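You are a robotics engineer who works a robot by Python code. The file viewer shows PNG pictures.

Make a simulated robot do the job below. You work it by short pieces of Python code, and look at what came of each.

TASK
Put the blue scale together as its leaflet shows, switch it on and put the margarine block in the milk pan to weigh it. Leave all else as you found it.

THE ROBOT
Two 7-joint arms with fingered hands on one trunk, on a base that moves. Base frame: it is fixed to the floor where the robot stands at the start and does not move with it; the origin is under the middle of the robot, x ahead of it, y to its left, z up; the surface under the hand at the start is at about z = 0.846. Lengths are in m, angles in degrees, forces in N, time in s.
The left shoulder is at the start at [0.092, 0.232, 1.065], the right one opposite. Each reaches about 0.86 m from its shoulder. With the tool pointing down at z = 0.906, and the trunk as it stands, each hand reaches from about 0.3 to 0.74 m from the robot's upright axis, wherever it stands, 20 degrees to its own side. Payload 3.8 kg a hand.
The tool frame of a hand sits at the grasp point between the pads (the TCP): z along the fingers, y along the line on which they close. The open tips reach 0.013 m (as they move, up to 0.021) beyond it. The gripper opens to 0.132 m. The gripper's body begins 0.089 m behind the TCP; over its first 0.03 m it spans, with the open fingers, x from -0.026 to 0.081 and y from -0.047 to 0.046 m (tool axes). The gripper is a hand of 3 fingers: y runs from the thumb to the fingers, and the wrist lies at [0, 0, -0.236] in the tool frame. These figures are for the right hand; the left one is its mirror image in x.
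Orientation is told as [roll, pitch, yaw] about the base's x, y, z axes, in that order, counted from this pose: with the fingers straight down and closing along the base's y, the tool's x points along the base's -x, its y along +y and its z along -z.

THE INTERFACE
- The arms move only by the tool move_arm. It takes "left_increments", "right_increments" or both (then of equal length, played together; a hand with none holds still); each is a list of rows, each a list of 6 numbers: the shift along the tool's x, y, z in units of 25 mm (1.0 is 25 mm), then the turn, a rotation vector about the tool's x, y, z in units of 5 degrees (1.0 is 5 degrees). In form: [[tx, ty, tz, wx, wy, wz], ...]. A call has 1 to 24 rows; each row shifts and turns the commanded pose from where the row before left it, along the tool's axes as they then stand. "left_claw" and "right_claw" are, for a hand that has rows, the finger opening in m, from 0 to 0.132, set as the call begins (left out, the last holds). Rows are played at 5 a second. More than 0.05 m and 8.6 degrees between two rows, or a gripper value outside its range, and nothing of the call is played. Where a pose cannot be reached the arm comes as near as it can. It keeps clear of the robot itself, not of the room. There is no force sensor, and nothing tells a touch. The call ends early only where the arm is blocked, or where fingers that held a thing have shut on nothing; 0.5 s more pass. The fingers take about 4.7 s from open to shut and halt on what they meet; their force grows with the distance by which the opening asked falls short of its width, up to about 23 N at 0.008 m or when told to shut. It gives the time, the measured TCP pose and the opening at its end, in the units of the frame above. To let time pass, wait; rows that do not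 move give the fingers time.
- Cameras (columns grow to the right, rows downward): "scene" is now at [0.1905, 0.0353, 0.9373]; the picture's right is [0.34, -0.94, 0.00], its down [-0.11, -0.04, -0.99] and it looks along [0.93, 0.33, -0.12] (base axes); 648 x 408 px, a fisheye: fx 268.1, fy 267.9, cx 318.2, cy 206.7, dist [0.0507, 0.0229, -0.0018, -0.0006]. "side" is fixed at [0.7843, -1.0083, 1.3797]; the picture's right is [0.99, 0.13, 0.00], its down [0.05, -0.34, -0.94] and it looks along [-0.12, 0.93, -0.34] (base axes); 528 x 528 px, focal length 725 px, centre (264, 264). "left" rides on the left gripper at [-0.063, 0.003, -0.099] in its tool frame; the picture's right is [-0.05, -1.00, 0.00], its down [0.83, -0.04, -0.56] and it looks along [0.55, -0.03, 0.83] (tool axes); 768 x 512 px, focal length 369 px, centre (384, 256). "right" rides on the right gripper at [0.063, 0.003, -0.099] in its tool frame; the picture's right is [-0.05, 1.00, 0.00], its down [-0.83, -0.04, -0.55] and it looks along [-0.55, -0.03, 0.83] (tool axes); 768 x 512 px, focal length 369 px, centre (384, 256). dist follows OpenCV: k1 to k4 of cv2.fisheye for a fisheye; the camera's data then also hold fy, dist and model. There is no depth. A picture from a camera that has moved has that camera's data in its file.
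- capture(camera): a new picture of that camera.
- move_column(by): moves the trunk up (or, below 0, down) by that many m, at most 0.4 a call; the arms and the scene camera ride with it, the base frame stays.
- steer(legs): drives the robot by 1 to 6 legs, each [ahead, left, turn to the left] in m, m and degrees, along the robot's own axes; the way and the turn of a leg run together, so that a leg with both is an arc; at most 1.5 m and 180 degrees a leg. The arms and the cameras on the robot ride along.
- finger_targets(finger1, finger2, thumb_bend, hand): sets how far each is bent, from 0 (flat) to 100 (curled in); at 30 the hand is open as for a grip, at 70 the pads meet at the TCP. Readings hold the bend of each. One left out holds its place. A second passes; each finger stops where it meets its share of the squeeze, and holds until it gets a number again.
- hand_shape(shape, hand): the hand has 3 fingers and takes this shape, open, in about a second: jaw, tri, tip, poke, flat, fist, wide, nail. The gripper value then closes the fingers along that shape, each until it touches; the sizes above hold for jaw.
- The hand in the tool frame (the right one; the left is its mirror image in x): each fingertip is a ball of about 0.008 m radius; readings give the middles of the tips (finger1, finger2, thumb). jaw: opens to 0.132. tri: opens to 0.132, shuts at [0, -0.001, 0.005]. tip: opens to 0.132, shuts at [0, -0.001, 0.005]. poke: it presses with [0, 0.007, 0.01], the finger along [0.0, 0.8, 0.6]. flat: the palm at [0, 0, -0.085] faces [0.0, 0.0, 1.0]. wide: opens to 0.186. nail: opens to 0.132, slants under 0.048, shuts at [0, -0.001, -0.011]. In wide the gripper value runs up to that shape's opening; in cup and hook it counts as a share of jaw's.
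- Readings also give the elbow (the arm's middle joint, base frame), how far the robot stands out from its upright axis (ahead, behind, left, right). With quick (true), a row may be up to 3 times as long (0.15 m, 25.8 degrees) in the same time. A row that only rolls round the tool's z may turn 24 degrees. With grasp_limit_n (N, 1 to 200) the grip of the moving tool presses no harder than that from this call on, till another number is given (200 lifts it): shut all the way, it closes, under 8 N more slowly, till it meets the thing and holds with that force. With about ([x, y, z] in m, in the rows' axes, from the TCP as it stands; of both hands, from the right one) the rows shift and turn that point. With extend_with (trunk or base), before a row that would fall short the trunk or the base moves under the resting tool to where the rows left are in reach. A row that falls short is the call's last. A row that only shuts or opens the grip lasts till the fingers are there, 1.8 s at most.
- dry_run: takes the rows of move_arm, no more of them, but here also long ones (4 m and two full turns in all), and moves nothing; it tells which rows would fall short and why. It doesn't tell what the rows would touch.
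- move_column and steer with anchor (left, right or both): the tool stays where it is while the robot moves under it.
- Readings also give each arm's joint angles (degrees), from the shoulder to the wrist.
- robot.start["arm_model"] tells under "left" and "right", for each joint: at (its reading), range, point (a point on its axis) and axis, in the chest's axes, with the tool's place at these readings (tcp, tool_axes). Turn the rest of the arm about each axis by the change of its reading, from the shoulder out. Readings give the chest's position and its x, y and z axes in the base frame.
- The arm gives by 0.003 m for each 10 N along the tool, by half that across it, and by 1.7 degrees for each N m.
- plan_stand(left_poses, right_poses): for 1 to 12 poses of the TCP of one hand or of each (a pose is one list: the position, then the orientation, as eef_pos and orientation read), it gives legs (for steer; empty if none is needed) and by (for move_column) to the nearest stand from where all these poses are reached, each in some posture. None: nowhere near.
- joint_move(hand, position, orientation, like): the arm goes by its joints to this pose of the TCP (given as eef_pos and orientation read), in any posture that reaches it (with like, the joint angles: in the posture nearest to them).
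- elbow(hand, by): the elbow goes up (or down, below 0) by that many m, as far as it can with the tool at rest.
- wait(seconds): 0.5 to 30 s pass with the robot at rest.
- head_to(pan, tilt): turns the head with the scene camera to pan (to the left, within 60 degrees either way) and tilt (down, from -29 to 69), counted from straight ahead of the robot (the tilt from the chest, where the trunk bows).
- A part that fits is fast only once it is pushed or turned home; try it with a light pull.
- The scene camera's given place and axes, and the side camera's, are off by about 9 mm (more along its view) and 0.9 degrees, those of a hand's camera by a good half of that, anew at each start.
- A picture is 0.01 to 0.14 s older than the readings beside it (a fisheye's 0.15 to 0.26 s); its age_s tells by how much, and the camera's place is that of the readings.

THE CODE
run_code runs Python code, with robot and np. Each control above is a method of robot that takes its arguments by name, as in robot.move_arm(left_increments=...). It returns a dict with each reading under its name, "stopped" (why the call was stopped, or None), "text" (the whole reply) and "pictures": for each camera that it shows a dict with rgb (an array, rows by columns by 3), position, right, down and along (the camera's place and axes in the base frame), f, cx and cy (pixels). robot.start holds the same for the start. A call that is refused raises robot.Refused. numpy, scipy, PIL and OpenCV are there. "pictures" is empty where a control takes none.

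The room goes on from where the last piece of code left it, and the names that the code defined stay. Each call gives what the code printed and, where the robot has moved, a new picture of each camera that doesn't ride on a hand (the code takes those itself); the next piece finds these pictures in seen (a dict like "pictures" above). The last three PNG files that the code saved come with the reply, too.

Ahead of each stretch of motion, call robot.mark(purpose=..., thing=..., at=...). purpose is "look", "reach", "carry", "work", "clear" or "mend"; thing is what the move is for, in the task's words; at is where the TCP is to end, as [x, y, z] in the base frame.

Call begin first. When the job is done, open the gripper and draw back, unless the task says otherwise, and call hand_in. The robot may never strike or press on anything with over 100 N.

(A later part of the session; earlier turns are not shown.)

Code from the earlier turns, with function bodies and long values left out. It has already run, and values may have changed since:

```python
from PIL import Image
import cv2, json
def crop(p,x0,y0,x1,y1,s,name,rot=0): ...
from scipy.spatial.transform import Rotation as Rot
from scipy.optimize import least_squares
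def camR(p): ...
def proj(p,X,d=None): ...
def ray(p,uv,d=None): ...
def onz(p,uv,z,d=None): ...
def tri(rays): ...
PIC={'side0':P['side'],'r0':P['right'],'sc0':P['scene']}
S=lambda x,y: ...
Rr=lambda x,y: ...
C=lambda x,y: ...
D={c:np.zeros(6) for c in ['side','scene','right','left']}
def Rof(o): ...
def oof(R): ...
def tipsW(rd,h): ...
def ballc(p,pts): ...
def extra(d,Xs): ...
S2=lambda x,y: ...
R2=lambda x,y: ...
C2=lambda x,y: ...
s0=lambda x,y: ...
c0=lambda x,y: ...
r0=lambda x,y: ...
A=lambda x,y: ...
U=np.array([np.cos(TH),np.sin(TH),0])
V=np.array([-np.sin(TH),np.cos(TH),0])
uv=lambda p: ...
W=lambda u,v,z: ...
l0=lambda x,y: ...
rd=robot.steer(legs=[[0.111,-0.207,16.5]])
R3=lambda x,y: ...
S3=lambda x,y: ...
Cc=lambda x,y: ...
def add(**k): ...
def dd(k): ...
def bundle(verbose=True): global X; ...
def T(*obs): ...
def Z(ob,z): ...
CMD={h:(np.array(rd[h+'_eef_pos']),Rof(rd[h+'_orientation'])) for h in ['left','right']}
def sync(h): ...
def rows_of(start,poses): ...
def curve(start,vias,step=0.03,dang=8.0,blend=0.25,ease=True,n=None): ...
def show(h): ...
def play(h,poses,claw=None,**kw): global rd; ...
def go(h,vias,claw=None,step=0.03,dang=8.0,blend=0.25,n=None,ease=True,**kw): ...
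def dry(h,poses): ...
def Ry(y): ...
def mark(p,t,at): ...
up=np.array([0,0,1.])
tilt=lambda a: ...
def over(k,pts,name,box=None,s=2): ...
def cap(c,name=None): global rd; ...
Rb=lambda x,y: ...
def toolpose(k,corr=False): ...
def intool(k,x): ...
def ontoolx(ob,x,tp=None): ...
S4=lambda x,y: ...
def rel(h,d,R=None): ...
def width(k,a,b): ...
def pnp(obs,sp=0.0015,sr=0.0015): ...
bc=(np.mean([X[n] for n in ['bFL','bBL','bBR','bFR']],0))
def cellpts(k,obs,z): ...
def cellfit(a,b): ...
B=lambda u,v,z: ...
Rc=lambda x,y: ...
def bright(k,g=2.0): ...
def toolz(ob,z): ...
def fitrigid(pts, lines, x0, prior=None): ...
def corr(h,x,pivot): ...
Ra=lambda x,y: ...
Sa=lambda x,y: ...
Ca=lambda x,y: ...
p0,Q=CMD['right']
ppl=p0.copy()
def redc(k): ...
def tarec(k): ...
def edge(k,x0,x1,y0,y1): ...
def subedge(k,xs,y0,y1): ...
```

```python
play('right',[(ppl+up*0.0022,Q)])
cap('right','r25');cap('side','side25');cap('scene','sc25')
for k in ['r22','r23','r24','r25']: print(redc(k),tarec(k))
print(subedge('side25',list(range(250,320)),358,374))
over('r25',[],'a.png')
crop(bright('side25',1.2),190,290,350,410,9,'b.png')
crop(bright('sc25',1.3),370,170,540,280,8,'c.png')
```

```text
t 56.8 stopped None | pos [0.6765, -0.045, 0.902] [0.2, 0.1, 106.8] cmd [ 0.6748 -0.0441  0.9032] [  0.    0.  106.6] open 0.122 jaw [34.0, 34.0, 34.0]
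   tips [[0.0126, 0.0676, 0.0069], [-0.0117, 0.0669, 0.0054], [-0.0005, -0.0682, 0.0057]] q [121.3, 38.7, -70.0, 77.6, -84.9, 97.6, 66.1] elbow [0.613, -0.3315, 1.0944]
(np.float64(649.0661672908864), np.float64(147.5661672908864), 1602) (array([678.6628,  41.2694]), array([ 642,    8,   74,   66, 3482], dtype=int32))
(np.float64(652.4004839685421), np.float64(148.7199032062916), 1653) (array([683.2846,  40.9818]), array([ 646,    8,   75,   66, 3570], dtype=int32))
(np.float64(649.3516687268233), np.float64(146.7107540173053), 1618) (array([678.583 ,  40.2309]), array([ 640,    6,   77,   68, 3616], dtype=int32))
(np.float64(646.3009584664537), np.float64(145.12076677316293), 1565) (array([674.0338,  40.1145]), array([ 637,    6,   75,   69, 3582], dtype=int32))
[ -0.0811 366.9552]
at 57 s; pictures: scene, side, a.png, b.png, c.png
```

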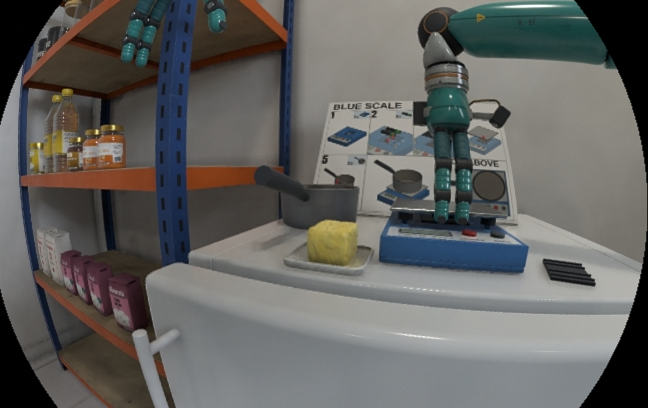

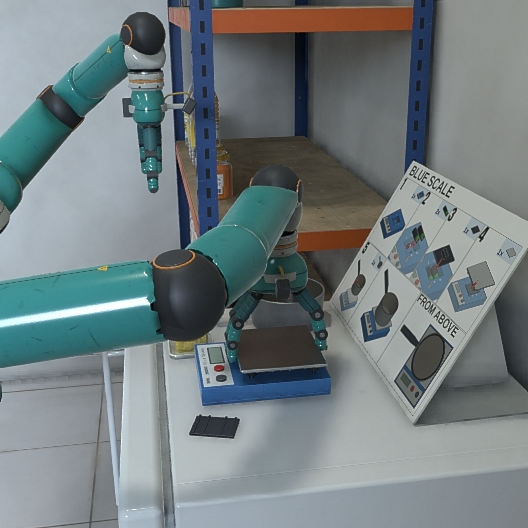

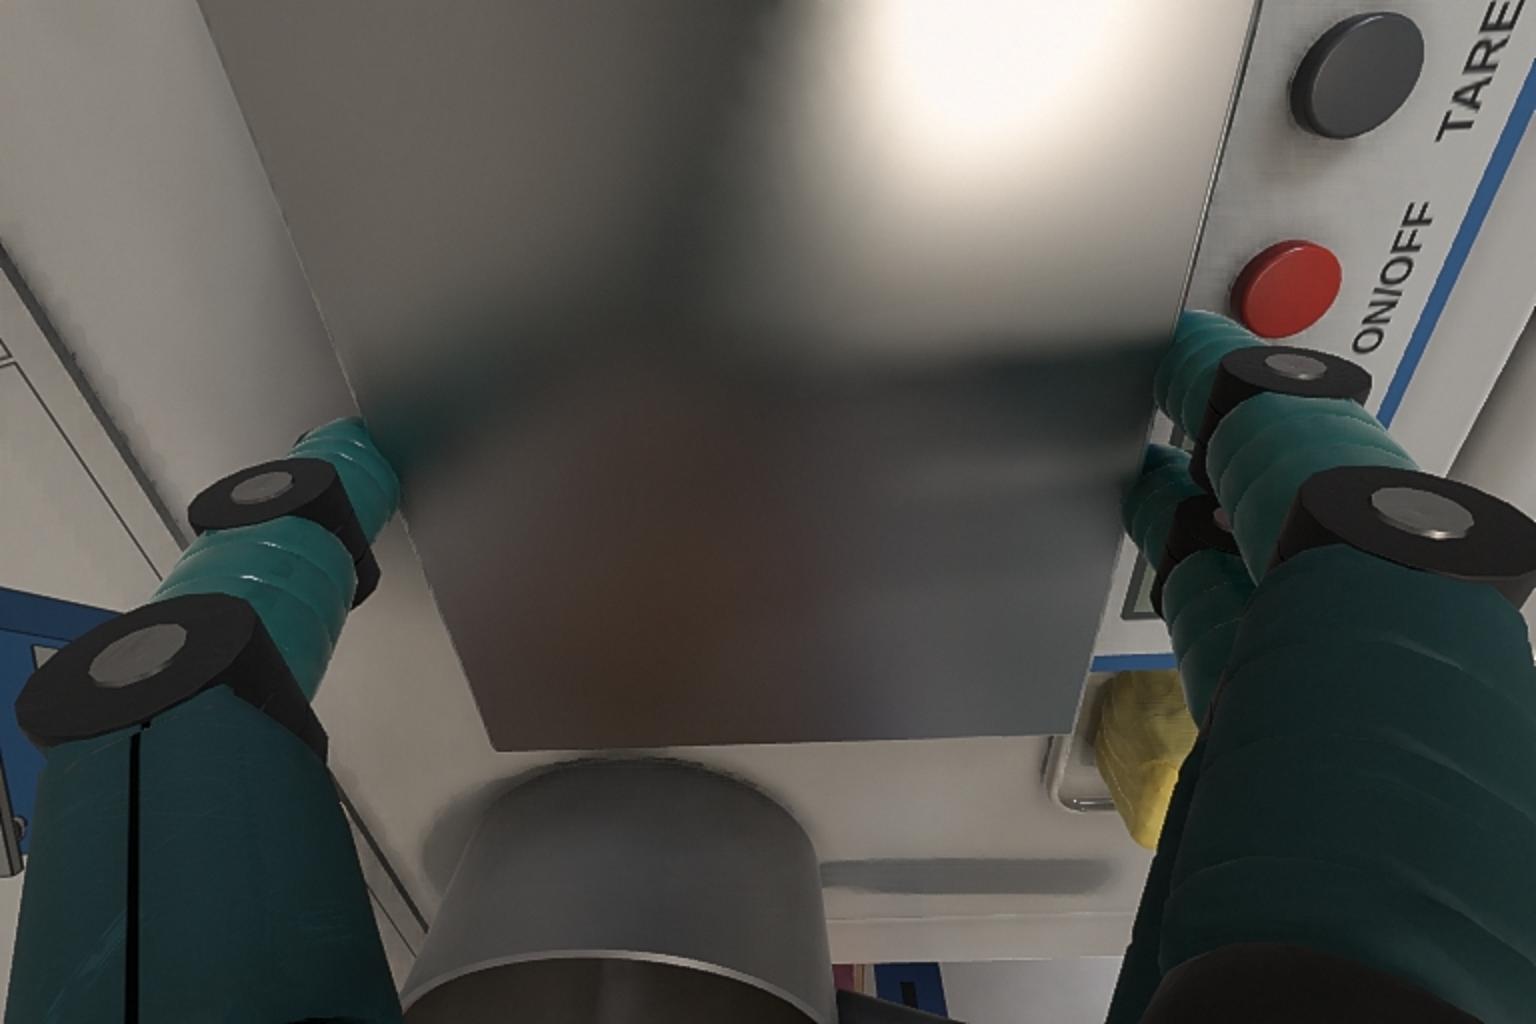

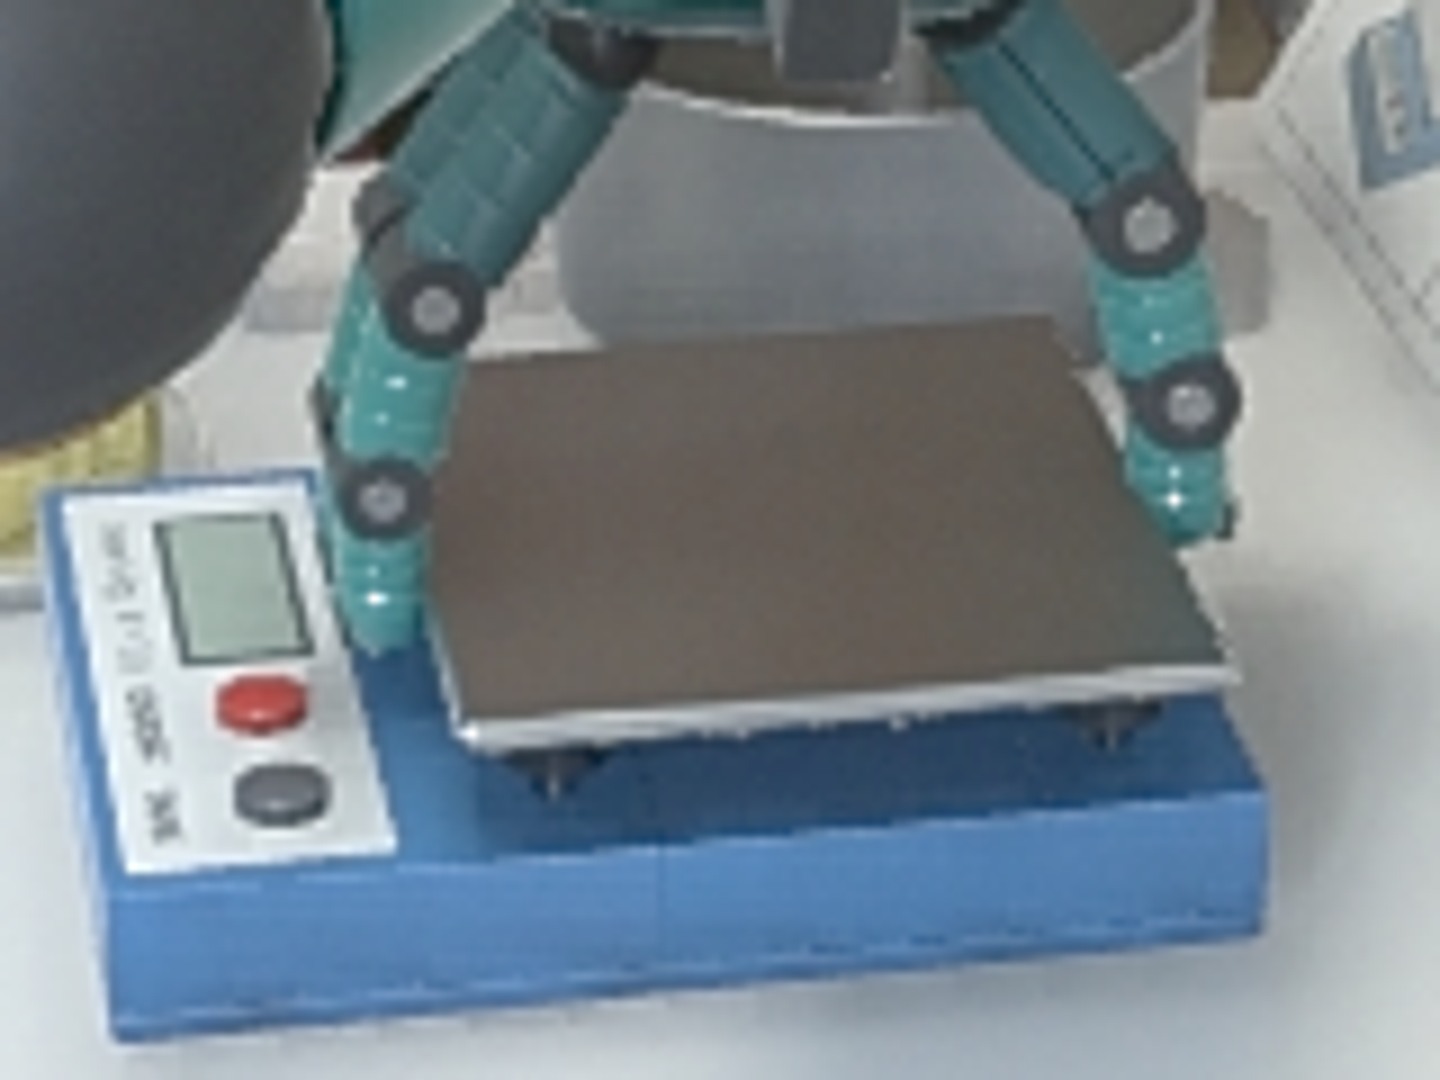

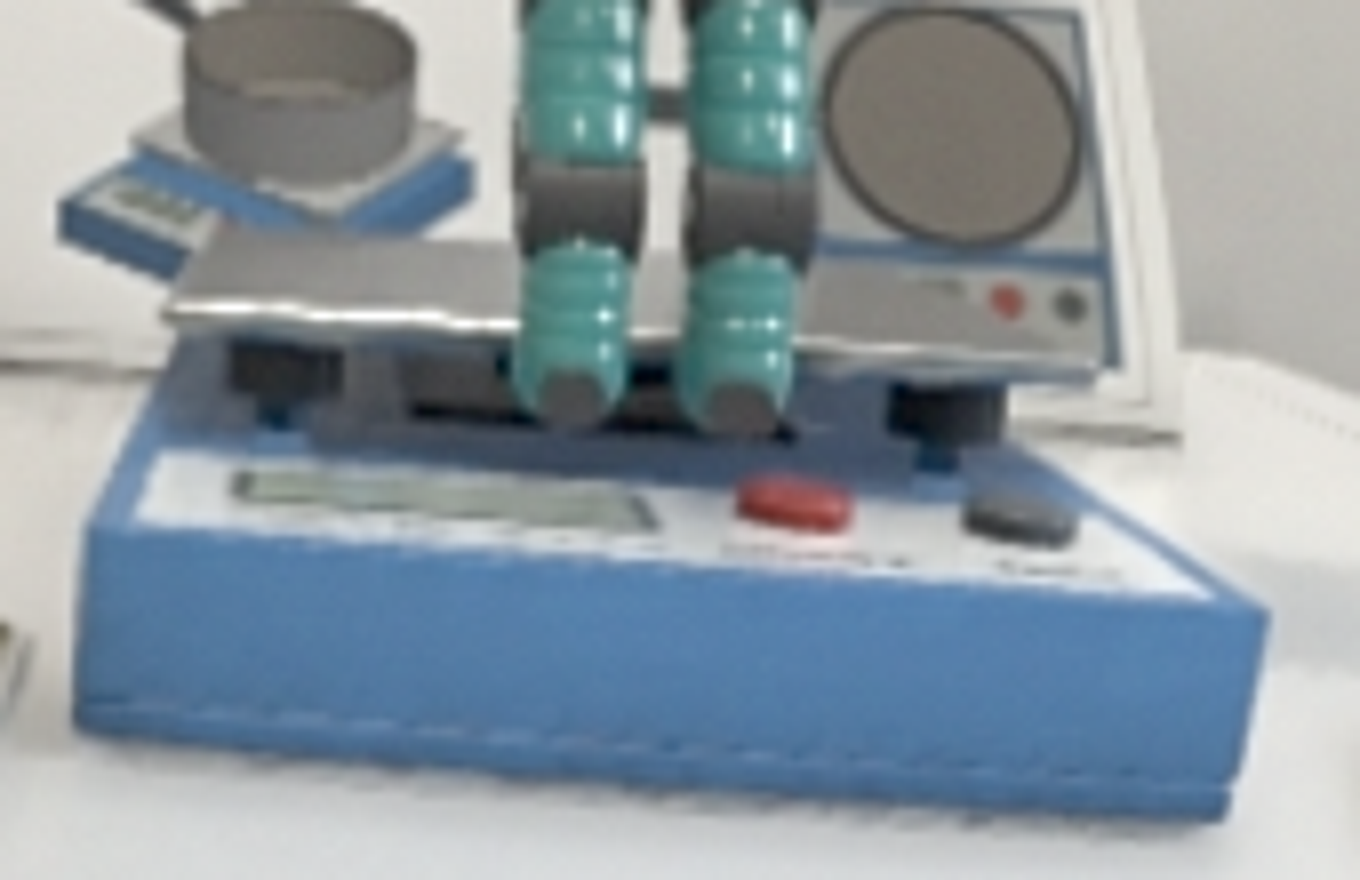

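```python
mark('work','weighing platform',ppl-up*0.002)
play('right',[(ppl+V*0.0003+up*z,Q) for z in [-0.001,-0.005,-0.0085,-0.0105]])
cap('right','r26');cap('side','side26');cap('scene','sc26')
for k in ['r23','r26']: print(redc(k),tarec(k))
print(subedge('side26',list(range(250,320)),358,374))
over('r26',[],'a.png')
crop(bright('side26',1.2),190,290,350,410,9,'b.png')
crop(bright('sc26',1.3),370,170,540,280,8,'c.png')
```

```text
t 57.9 stopped None | pos [0.6756, -0.0448, 0.8968] [0.2, -0.4, 106.8] cmd [ 0.6747 -0.0438  0.8905] [  0.    0.  106.6] open 0.1222 jaw [34.0, 34.0, 34.0]
   tips [[0.0126, 0.0676, 0.0069], [-0.0117, 0.0669, 0.0054], [-0.0005, -0.0682, 0.0057]] q [120.7, 38.6, -70.1, 77.8, -85.3, 96.9, 66.2] elbow [0.6112, -0.3336, 1.0936]
(np.float64(652.4004839685421), np.float64(148.7199032062916), 1653) (array([683.2846,  40.9818]), array([ 646,    8,   75,   66, 3570], dtype=int32))
(np.float64(657.6657110091743), np.float64(146.96674311926606), 1744) (array([691.0237,  35.6955]), array([ 652,    1,   78,   67, 3754], dtype=int32))
[ -0.0859 367.5123]
at 58 s; pictures: scene, side, a.png, b.png, c.png
```

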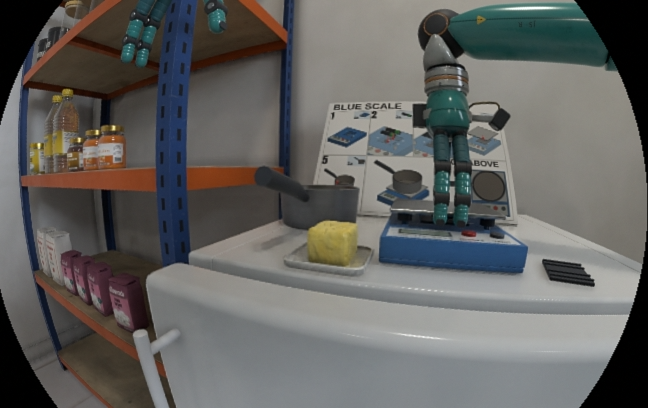

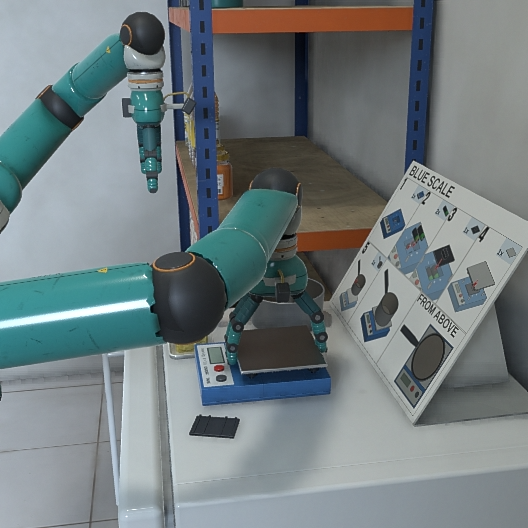

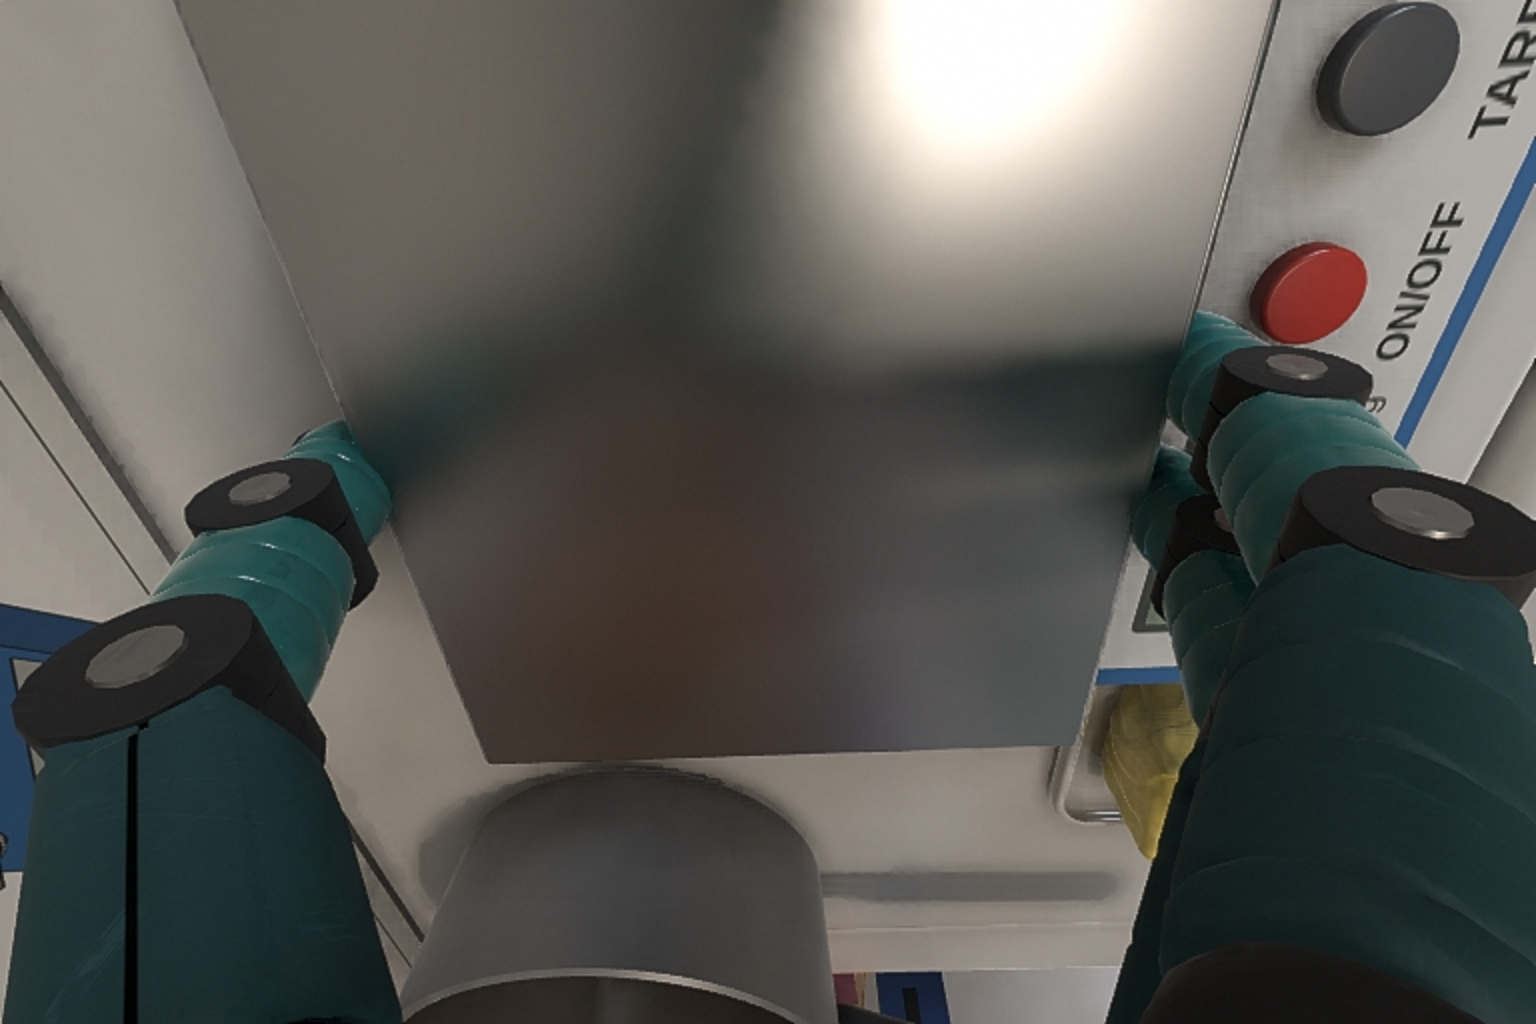

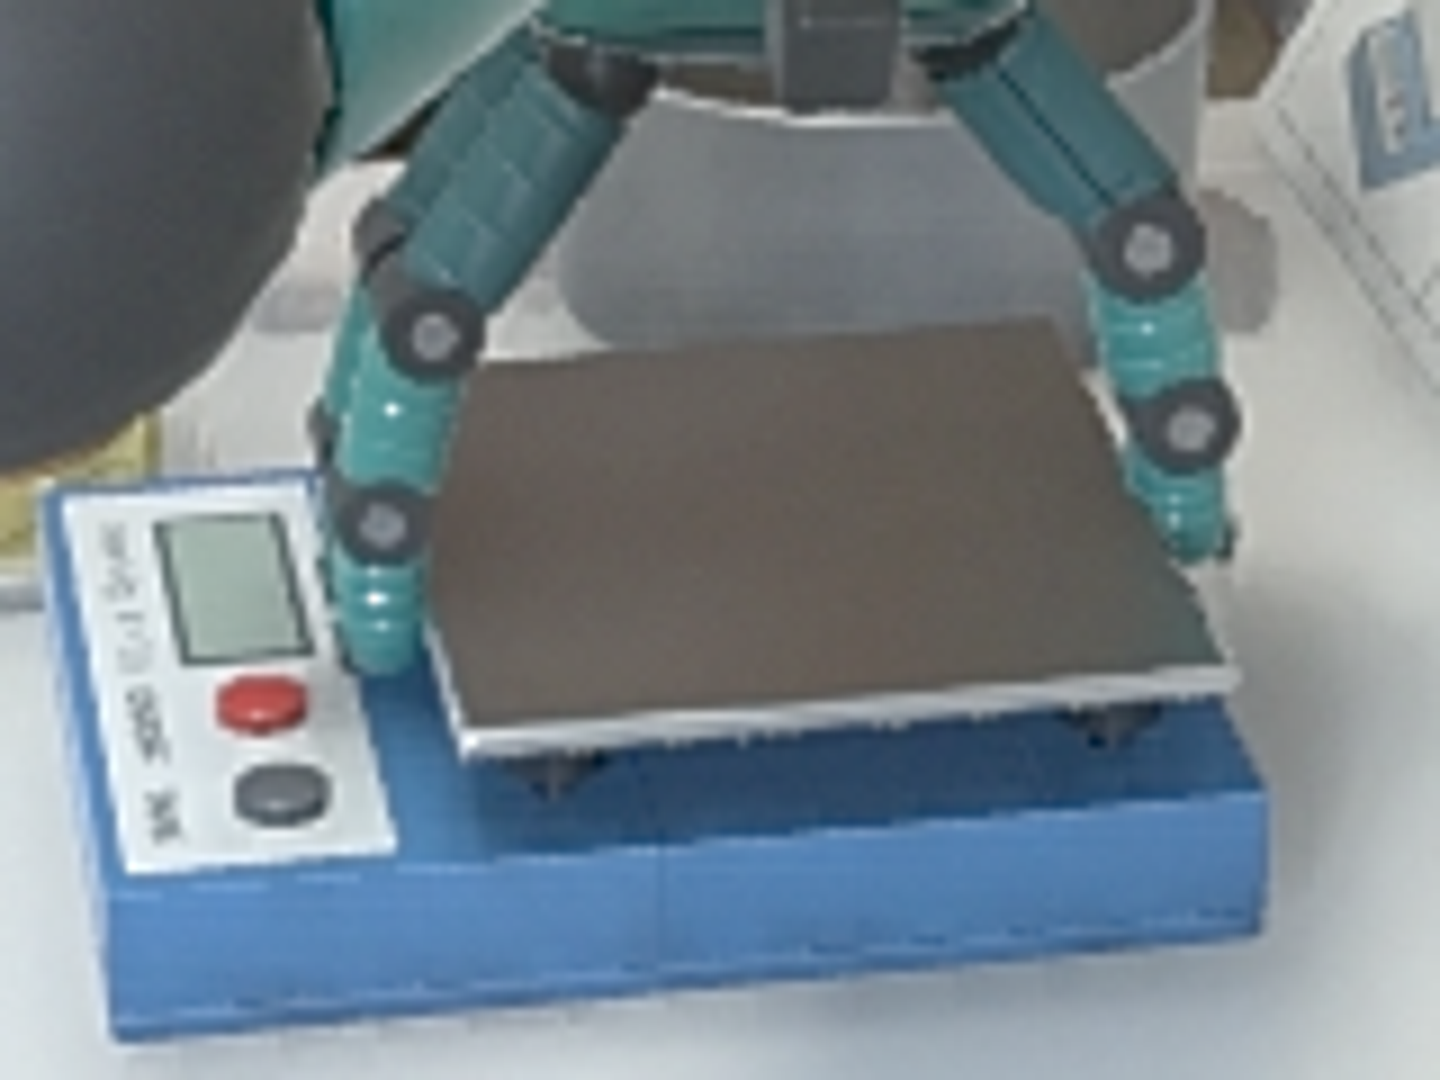

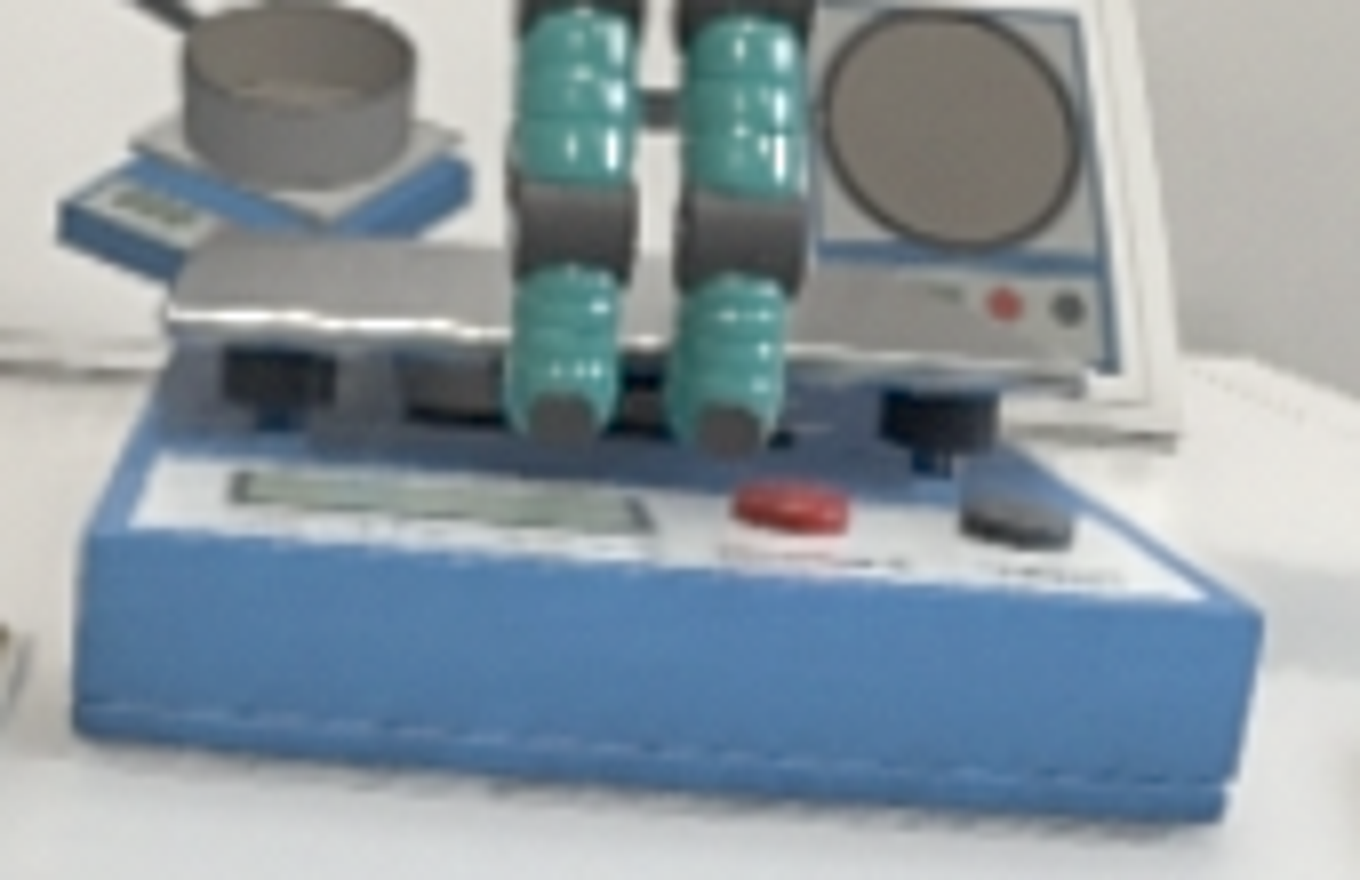

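```python
rim=[S(493,152),S(873,150),S(690,74),S(683,221),S(560,200),S(820,197),S(560,98),S(820,98)]
Ra=lambda x,y:('r21',(x/2,y/2)); rim+=[Ra(400,990),Ra(430,940),Ra(500,909),Ra(600,899),Ra(700,910),Ra(790,950),Ra(836,1005)]
Cc=lambda x,y:('sc1',(240+x/4.5,150+y/4.5)); rim+=[Cc(533,171),C(72,380),C(353,387)]
def f(x):
    t=np.linspace(0,2*np.pi,1440);Pw=np.stack([x[0]+x[3]*np.cos(t),x[1]+x[3]*np.sin(t),x[2]+0*t],1)
    return [np.linalg.norm(proj(PIC[k],Pw,dd(k))-q,axis=1).min() for k,q in rim]
s=least_squares(f,[0.6717,0.157,0.914,0.063],x_scale=0.01,diff_step=1e-3);print(s.x,s.fun.round(1));pan=s.x
he,e=T(S(160,124),C(240,345),Cc(98,117));hr,e2=T(S(497,185),C(220,418),Cc(295,212));print(he,e,hr,e2,np.degrees(np.arctan2(*(he[:2]-pan[:2])[::-1])),np.degrees(np.arctan2(*(he[:2]-hr[:2])[::-1])))
crop(PIC['sc1'],275,205,385,285,10,'a.png')
crop(PIC['side0'],160,310,225,365,16,'b.png')
crop(PIC['sc0'],365,200,450,260,12,'c.png')
print(rd['left_eef_pos'],rd['left_orientation'],toolpose('l0')[0]); cap('left','l1');print(toolpose('l1')[0],oof(toolpose('l1')[1]))
```

```text
[0.6712 0.1563 0.9131 0.0653] [1.3 0.5 0.5 0.9 0.3 0.1 0.6 0.2 0.6 0.3 0.2 0.3 0.6 1.2 0.2 0.1 0.1 0. ]
[0.4972 0.1046 0.9341] [0.2, 0.5, 0.4] [0.6077 0.136  0.9024] [0.5, 0.5, 1.0] -163.42491332667726 -164.11147739896361
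[0.4292, 0.2027, 1.0975] [0.0, 0.0, 16.6] [0.3919 0.2965 1.0967]
[0.4293 0.2039 1.0966] [ 0.1241 -0.0746 16.6224]
at 58 s; pictures: a.png, b.png, c.png
```

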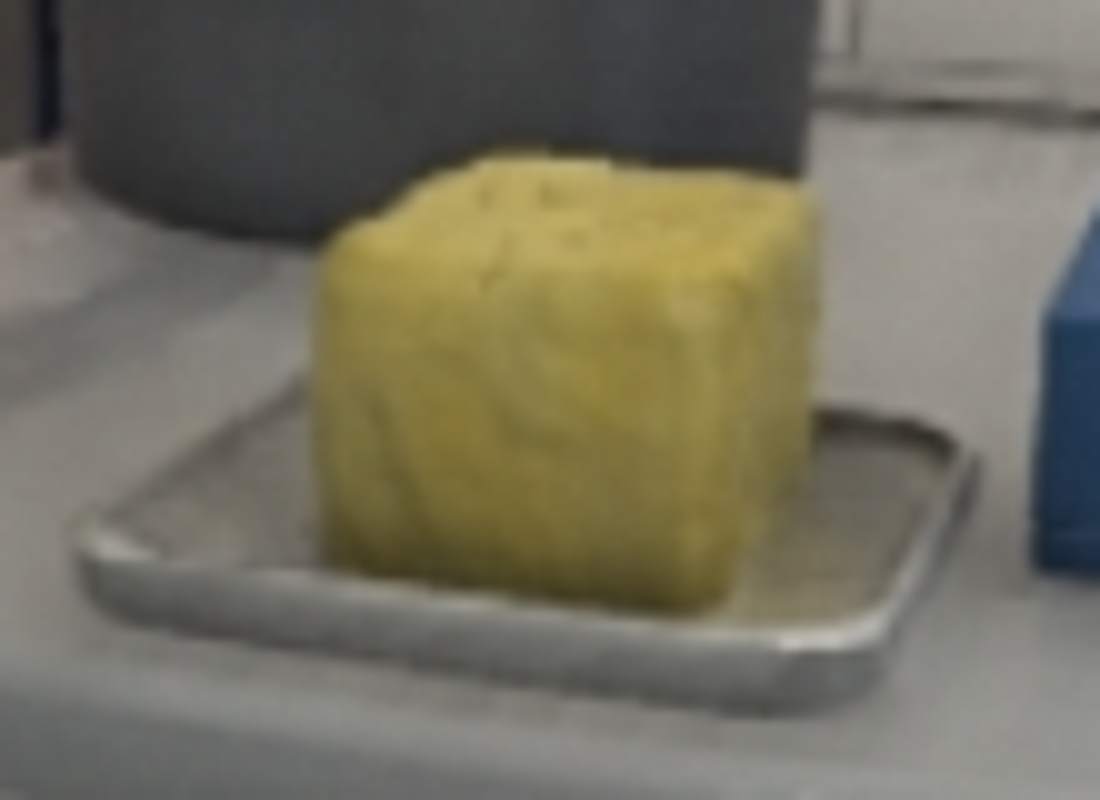

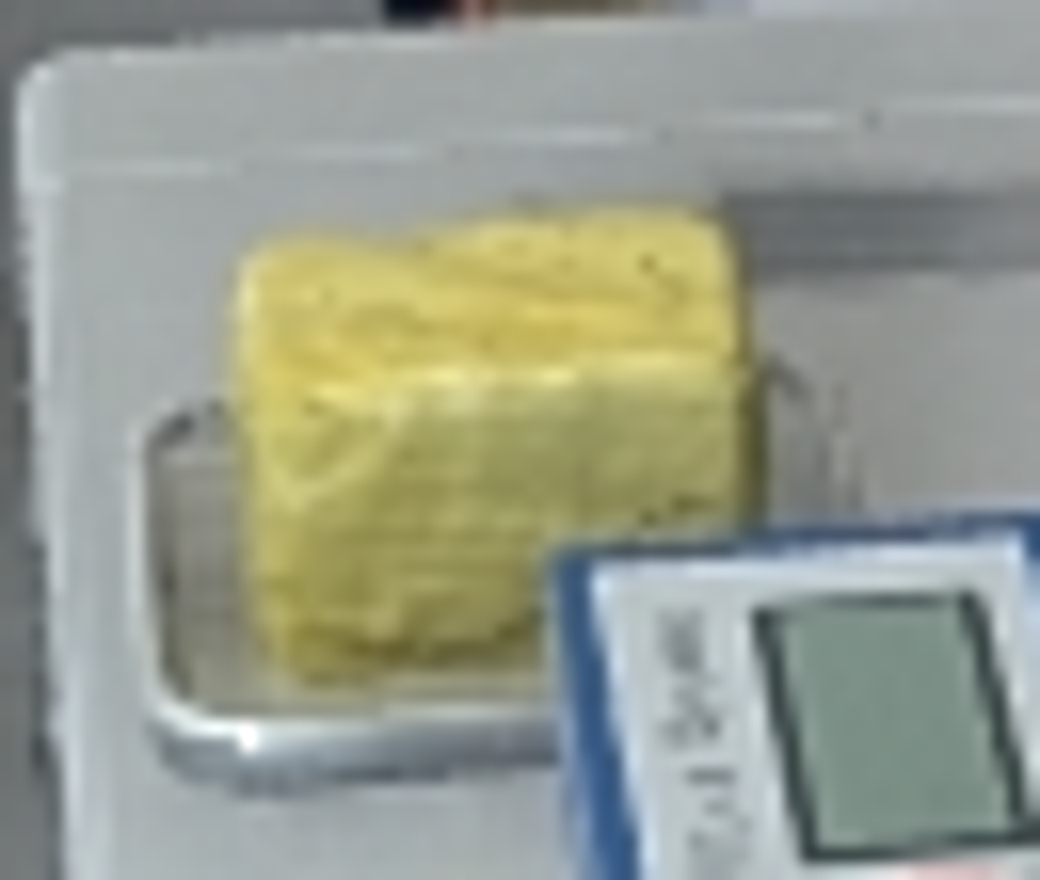

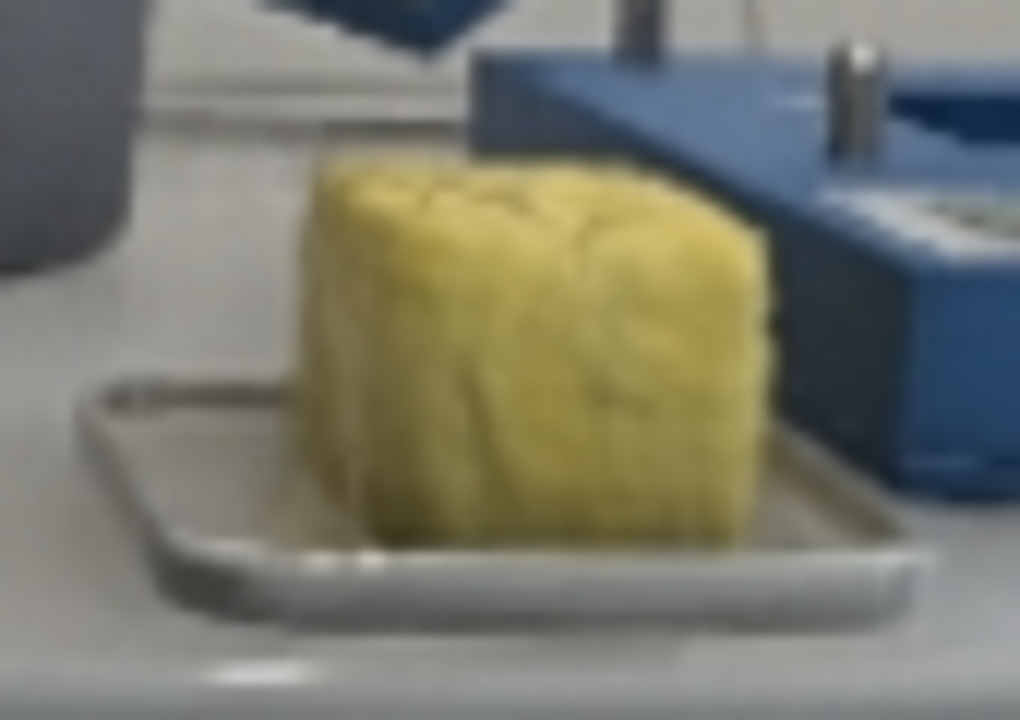

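```python
AM=robot.start['arm_model']
def fk(h,q,chest=None):
    m=AM[h]; pts=[np.array(p) for p in m['point']]; ax=[np.array(a)/np.linalg.norm(a) for a in m['axis']]
    R=np.eye(3);t=np.zeros(3);J=[];A=[]
    for i in range(7):
        J.append(R@pts[i]+t);A.append(R@ax[i])
        Ri=Rot.from_rotvec(ax[i]*np.radians(q[i]-m['at'][i])).as_matrix(); t=t+R@(pts[i]-Ri@pts[i]); R=R@Ri
    C_=np.array(rd['chest axes']).T; c=np.array(rd['chest position'])
    return c+C_@(R@np.array(m['tcp'])+t),C_@R@np.array(m['tool_axes']).T,[c+C_@j for j in J],[C_@a for a in A]
for h in ['left','right']:
    o=fk(h,rd[h+'_joint angles']);print(o[0],oof(o[1]),o[2][3],rd[h+'_eef_pos'],rd[h+'_elbow'])
def track(h,q,poses):
    q=np.array(q,float);out=[];rg=np.array(AM[h]['range'])
    for p,R in poses:
        for it in range(30):
            t,Rr_,J,A=fk(h,q);e=np.concatenate([p-t,Rot.from_matrix(R@Rr_.T).as_rotvec()])
            Jm=np.array([np.concatenate([np.cross(a,t-j),a]) for j,a in zip(J,A)]).T
            dq=np.linalg.pinv(Jm)@e*0.5
            bad=((q+np.degrees(dq)>rg[:,1])|(q+np.degrees(dq)<rg[:,0]))
            if bad.any(): Jm[:,bad]=0;dq=np.linalg.pinv(Jm)@e*0.5
            q+=np.degrees(dq)
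        out.append(q.copy())
    return out
q=track('right',[110.7,60.1,-45.7,103.6,-79.6,115.2,161.6],curve((np.array([0.643,-0.199,0.9827]),Ry(16.6)),[([0.628,-0.194,0.9],Ry(89))]))[-1];print('check',q,fk('right',q)[2][3])
CMD['left']=toolpose('l1')
pcn=np.array([pan[0],pan[1],0])
pl=curve(CMD['left'],[(W(0.53,0.0,1.05),Ry(16.5)),(pcn-U*0.006+up*0.96,Ry(16.4)),(pcn-U*0.006+up*0.905,Ry(16.4))])
for q in track('left',rd['left_joint angles'],pl)[::2]:
    o=fk('left',q);print(q.round(0),uv(o[2][3]),uv(o[2][4]),uv(o[2][5]))
im=Image.new('RGB',(1500,800))
im.paste(Image.fromarray(PIC['sc0']['rgb'][120:200,175:225]).resize((500,800),Image.BICUBIC),(0,0))
im.paste(Image.fromarray(PIC['sc1']['rgb'][120:200,147:197]).resize((500,800),Image.BICUBIC),(500,0))
im.paste(Image.fromarray(PIC['side0']['rgb'][180:260,182:232]).resize((500,800),Image.BICUBIC),(1000,0))
im.save('a.png')
```

```text
[0.4293 0.2024 1.0978] [-0.05   -0.0037 16.6694] [0.2107 0.3493 1.1922] [0.4292, 0.2027, 1.0975] [0.2112, 0.3483, 1.1931]
[ 0.6764 -0.0451  0.8974] [  0.0056  -0.33   106.732 ] [ 0.6112 -0.3353  1.094 ] [0.6756, -0.0448, 0.8968] [0.6112, -0.3336, 1.0936]
check [ 99.701   58.0972 -45.6542 111.6154 -87.3045 110.0717  92.6746] [ 0.6066 -0.4737  1.0328]
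[142.  92. -72. 109. -57. 114. -34.] [0.3093 0.2707 1.1926] [0.3747 0.2172 1.2456] [0.4777 0.0629 1.3266]
[140.  84. -74. 107. -60. 108. -31.] [0.3453 0.247  1.1942] [0.4118 0.1868 1.2379] [0.5115 0.0223 1.3006]
[137.  77. -77. 102. -64. 104. -32.] [0.3781 0.2221 1.1889] [0.4482 0.1605 1.2243] [ 0.5525 -0.0058  1.2731]
[133.  71. -79.  93. -69. 101. -37.] [0.4066 0.1973 1.1774] [0.4834 0.1403 1.2057] [ 0.6019 -0.0193  1.2438]
[131.  64. -81.  82. -73.  98. -42.] [0.4341 0.1664 1.1632] [0.5173 0.1163 1.1855] [ 0.6514 -0.0325  1.2145]
[127.  59. -82.  76. -76.  94. -45.] [0.4509 0.1478 1.1434] [0.5381 0.1016 1.158 ] [ 0.6813 -0.0406  1.1735]
[124.  59. -83.  78. -77.  91. -45.] [0.453  0.1513 1.1297] [0.5402 0.1036 1.138 ] [ 0.682  -0.0407  1.1414]
at 58 s; pictures: a.png
```

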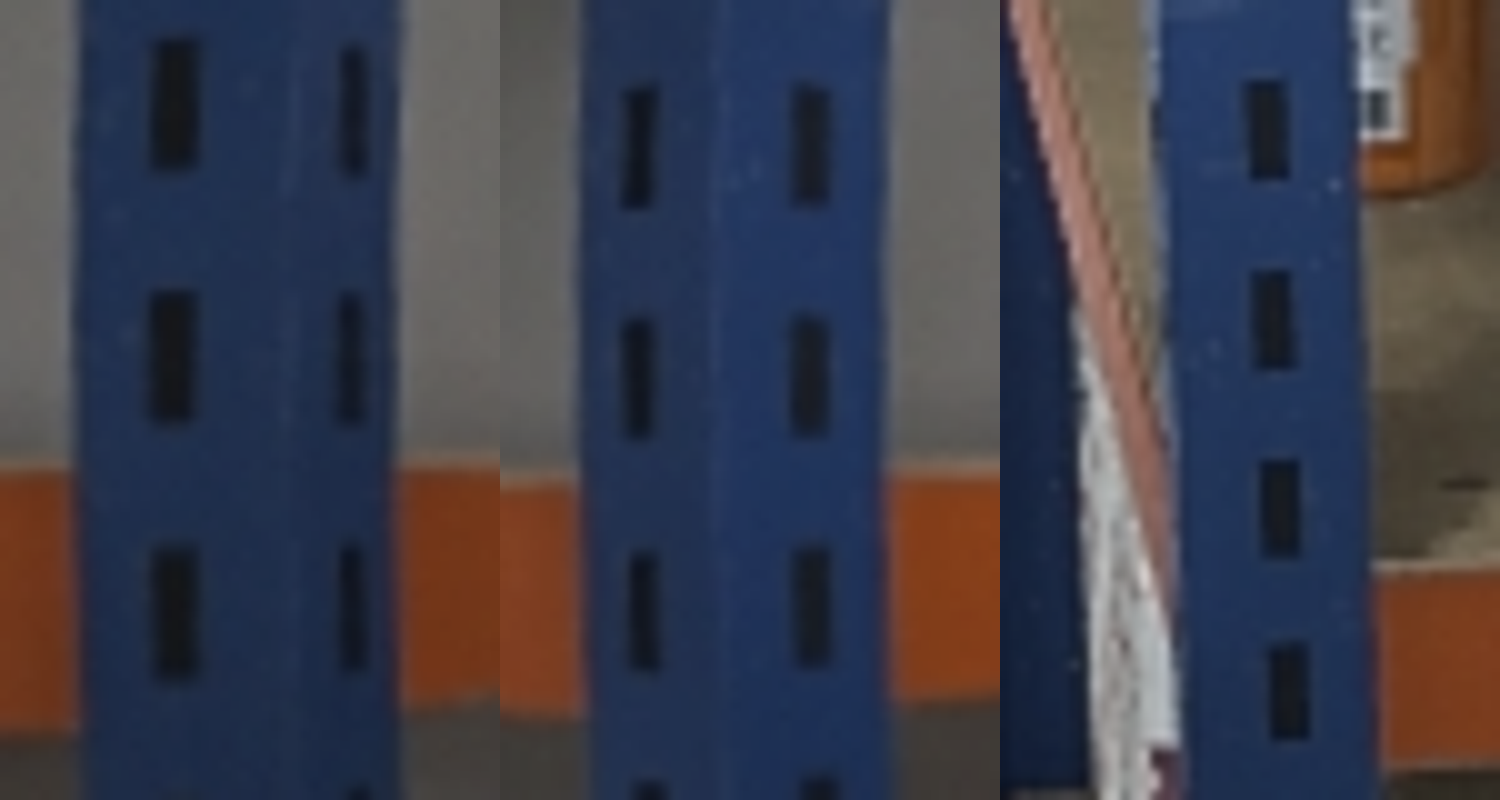

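```python
x,e=T(c0(175+28.8,166.3),('sc1',(147+22.0,167.3)));print(uv(x),e);post=uv(x)
x,e=T(c0(175+34.8,155.8),('sc1',(147+30.8,157.5)),s0(182+27.5,180+32.0));print(uv(x),e)
x,e=T(c0(175+34.8,155.8),('sc1',(147+30.8,157.5)),s0(182+28.0,180+50.8));print(uv(x),e)
x,e=T(c0(175+17.3,155.6),('sc1',(147+13.8,157.8)));print(uv(x),e)
def segd(p,a,b): t=np.clip((p-a)@(b-a)/((b-a)@(b-a)),0,1); return np.linalg.norm(p-a-t*(b-a))
for pit in [0,8,12]:
    Qp=Rot.from_rotvec(V*np.radians(pit)).as_matrix()@Ry(16.4)
    pl=curve(CMD['left'],[(W(0.53,0.0,1.05),Ry(16.5)),(pcn-U*0.006+up*0.96,Qp),(pcn-U*0.006+up*0.905,Qp)])
    ds=[]
    for q in track('left',rd['left_joint angles'],pl):
        J=[uv(j)[:2] for j in fk('left',q)[2]]; ds.append(min(segd(post[:2],J[3],J[4]),segd(post[:2],J[4],J[5])))
    print(pit,uv(Qp[:,2]),np.round(ds,3),q.round(0))
Qp=Rot.from_rotvec(V*np.radians(10)).as_matrix()@Ry(16.4); Rz=lambda a:Rot.from_euler('z',a,degrees=True).as_matrix()
dry('left',[(W(0.53,0.0,1.05),Ry(16.5)),(pcn-U*0.006+up*0.96,Qp),(pcn-U*0.006+up*0.905,Qp),(pcn-U*0.006+up*0.98,Qp),(bc+up*0.1,Rz(-89.8)@Qp),(bc+up*0.07,Rz(-89.8)@Qp),(bc+up*0.12,Rz(-89.8)@Qp)])
```

```text
[0.5559 0.1667 0.9461] [0.2, 0.2]
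[0.5803 0.1759 0.9736] [7.9, 6.8, 11.9]
[0.5735 0.1653 0.9621] [0.3, 0.3, 0.0]
[0.5532 0.1846 0.9621] [0.3, 0.3]
0 [ 0.  0. -1.] [0.123 0.118 0.113 0.105 0.095 0.083 0.074 0.067 0.063 0.066 0.066 0.064 0.063] [124.  59. -83.  78. -77.  91. -45.]
8 [-0.1392 -0.     -0.9903] [0.123 0.118 0.113 0.104 0.092 0.079 0.069 0.063 0.066 0.074 0.076 0.074 0.073] [124.  54. -84.  66. -72.  98. -51.]
12 [-0.2079  0.     -0.9781] [0.123 0.118 0.113 0.104 0.091 0.077 0.067 0.062 0.069 0.08  0.085 0.083 0.082] [124.  51. -84.  59. -71. 102. -54.]
left hand would fall short: row 5, 6, 7 (row 5: the arm would meet the other arm; short by 0.094 m and 43.0 degrees; the last pose is in reach with the trunk moved by -0.1 m; with extend_with the robot looks for a place from which the rows are in reach)
left fingertips at the last pose, as now bent (base frame): [[0.749, -0.034, 0.995], [0.742, -0.011, 0.999], [0.603, -0.065, 0.998]]
at 58 s; pictures: scene, side
```

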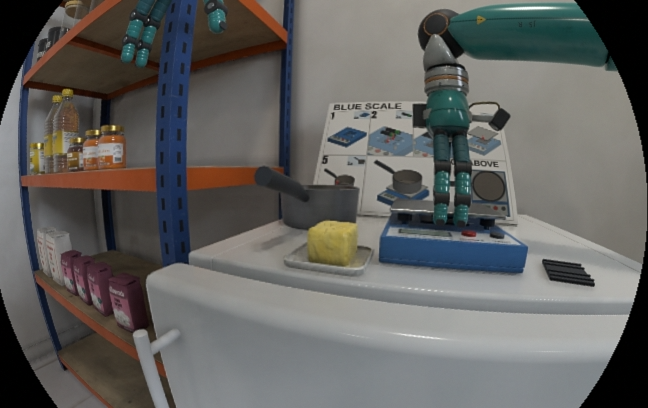

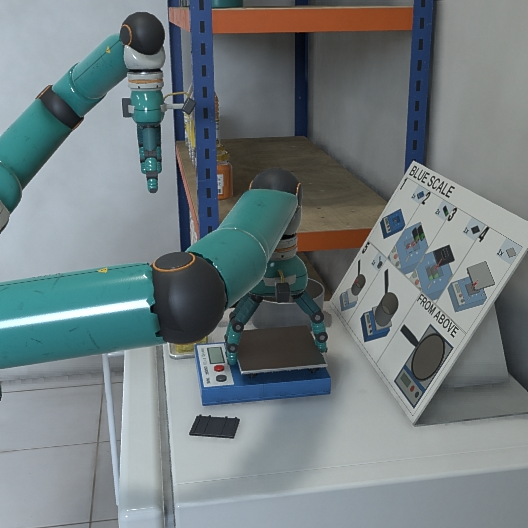

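```python
def play2(pl,pr,lc=None,rc=None,**kw):
    global rd
    n=max(len(pl),len(pr)); pl=pl+[pl[-1]]*(n-len(pl)); pr=pr+[pr[-1]]*(n-len(pr))
    a=dict(left_increments=rows_of(CMD['left'],pl),right_increments=rows_of(CMD['right'],pr))
    if lc is not None:a['left_claw']=lc
    if rc is not None:a['right_claw']=rc
    rd=robot.move_arm(**a,**kw);CMD['left']=pl[-1];CMD['right']=pr[-1];show('left');show('right')
    if rd['stopped'] or 'short' in rd['text']: print(rd['text'])
park=W(0.48,-0.45,0.94)
mark('clear','weighing platform',park)
p0,Q=CMD['right']; p1=p0+up*0.008
play('right',[(p0+up*0.005,Q),(p1,Q)])
play('right',[(p1,Q)],claw=0.132)
go('right',[(p1+up*0.042,Q),(park,Q)],step=0.035,blend=0.15)
pg=pcn-U*0.005
mark('reach','milk pan',pg+up*0.906)
rd=robot.hand_shape(shape='wide',hand='left');show('left')
Qp=Rot.from_rotvec(V*np.radians(10)).as_matrix()@Ry(16.4)
Qm=Rot.from_rotvec(V*np.radians(4)).as_matrix()@Ry(16.4)
pl=curve(CMD['left'],[(W(0.58,-0.055,1.02),Qm),(pg+up*0.955,Qp)])
ds=[]
for q in track('left',rd['left_joint angles'],pl):
    J=[uv(j)[:2] for j in fk('left',q)[2]]; ds.append(min(segd(post[:2],J[3],J[4]),segd(post[:2],J[4],J[5])))
print(np.round(ds,3))
if min(ds)>0.065:
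    play('left',pl,claw=0.155)
    J=[uv(j)[:2] for j in fk('left',rd['left_joint angles'])[2]]; print(segd(post[:2],J[3],J[4]))
    cap('left','l2');cap('side','side27');cap('scene','sc27')
    t=np.linspace(0,2*np.pi,24);ring=list(np.stack([pan[0]+pan[3]*np.cos(t),pan[1]+pan[3]*np.sin(t),pan[2]+0*t],1))
    over('l2',ring+tipsW(rd,'left')+[he,X['red']],'a.png')
    over('sc27',tipsW(rd,'left'),'b.png',(230,90,430,260),6)
```

```text
t 58.7 stopped None | pos [0.6746, -0.0443, 0.8958] [0.2, 0.0, 106.7] cmd [ 0.6747 -0.0438  0.8985] [  0.    0.  106.6] open 0.1222 jaw [34.0, 34.0, 34.0]
   tips [[0.0126, 0.0676, 0.0069], [-0.0117, 0.0669, 0.0054], [-0.0005, -0.0682, 0.0057]] q [120.9, 38.5, -70.1, 77.7, -85.1, 97.2, 66.3] elbow [0.611, -0.3312, 1.0924]
t 59.9 stopped None | pos [0.6746, -0.0442, 0.8958] [0.2, 0.0, 106.8] cmd [ 0.6747 -0.0438  0.8985] [  0.    0.  106.6] open 0.1313 jaw [31.0, 31.0, 30.0]
   tips [[0.0125, 0.0727, 0.0062], [-0.0124, 0.0719, 0.0057], [0.0001, -0.0745, 0.0039]] q [120.9, 38.5, -70.2, 77.8, -85.2, 97.2, 66.3] elbow [0.611, -0.3312, 1.0924]
t 62.5 stopped None | pos [0.5893, -0.2964, 0.9401] [0.1, 0.0, 106.7] cmd [ 0.588  -0.2951  0.94  ] [  0.    0.  106.6] open 0.1317 jaw [30.0, 30.0, 30.0]
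   tips [[0.013, 0.0741, 0.005], [-0.0119, 0.0739, 0.0045], [0.0001, -0.0745, 0.0039]] q [112.2, 86.5, -58.6, 126.6, -69.6, 97.7, 69.1] elbow [0.5413, -0.5844, 1.1251]
t 63.4 stopped None | pos [0.4297, 0.203, 1.0975] [0.0, 0.0, 16.6] cmd [0.4293 0.2039 1.0966] [ 0.1 -0.1 16.6] open 0.1853 wide [2.0, 2.0, 0.0]
   tips [[-0.0121, 0.1015, -0.0123], [0.0118, 0.1025, -0.0126], [0.0, -0.1004, -0.015]] q [143.4, 93.3, -71.8, 109.0, -55.7, 115.3, -34.1] elbow [0.2126, 0.3497, 1.1912]
[0.121 0.115 0.108 0.101 0.094 0.088 0.081 0.076 0.073 0.075 0.08  0.084]
t 66.3 stopped None | pos [0.6651, 0.1549, 0.9551] [-0.3, 10.1, 16.5] cmd [0.6664 0.1549 0.955 ] [-0.  10.  16.4] open 0.1523 wide [20.0, 20.0, 12.0]
   tips [[-0.0118, 0.0853, -0.001], [0.0116, 0.0846, -0.0013], [0.0001, -0.0862, -0.0032]] q [127.7, 51.2, -81.3, 58.2, -71.3, 105.8, -53.1] elbow [0.4193, 0.2331, 1.1412]
0.08401399951926934
at 66 s; pictures: scene, side, a.png, b.png
```

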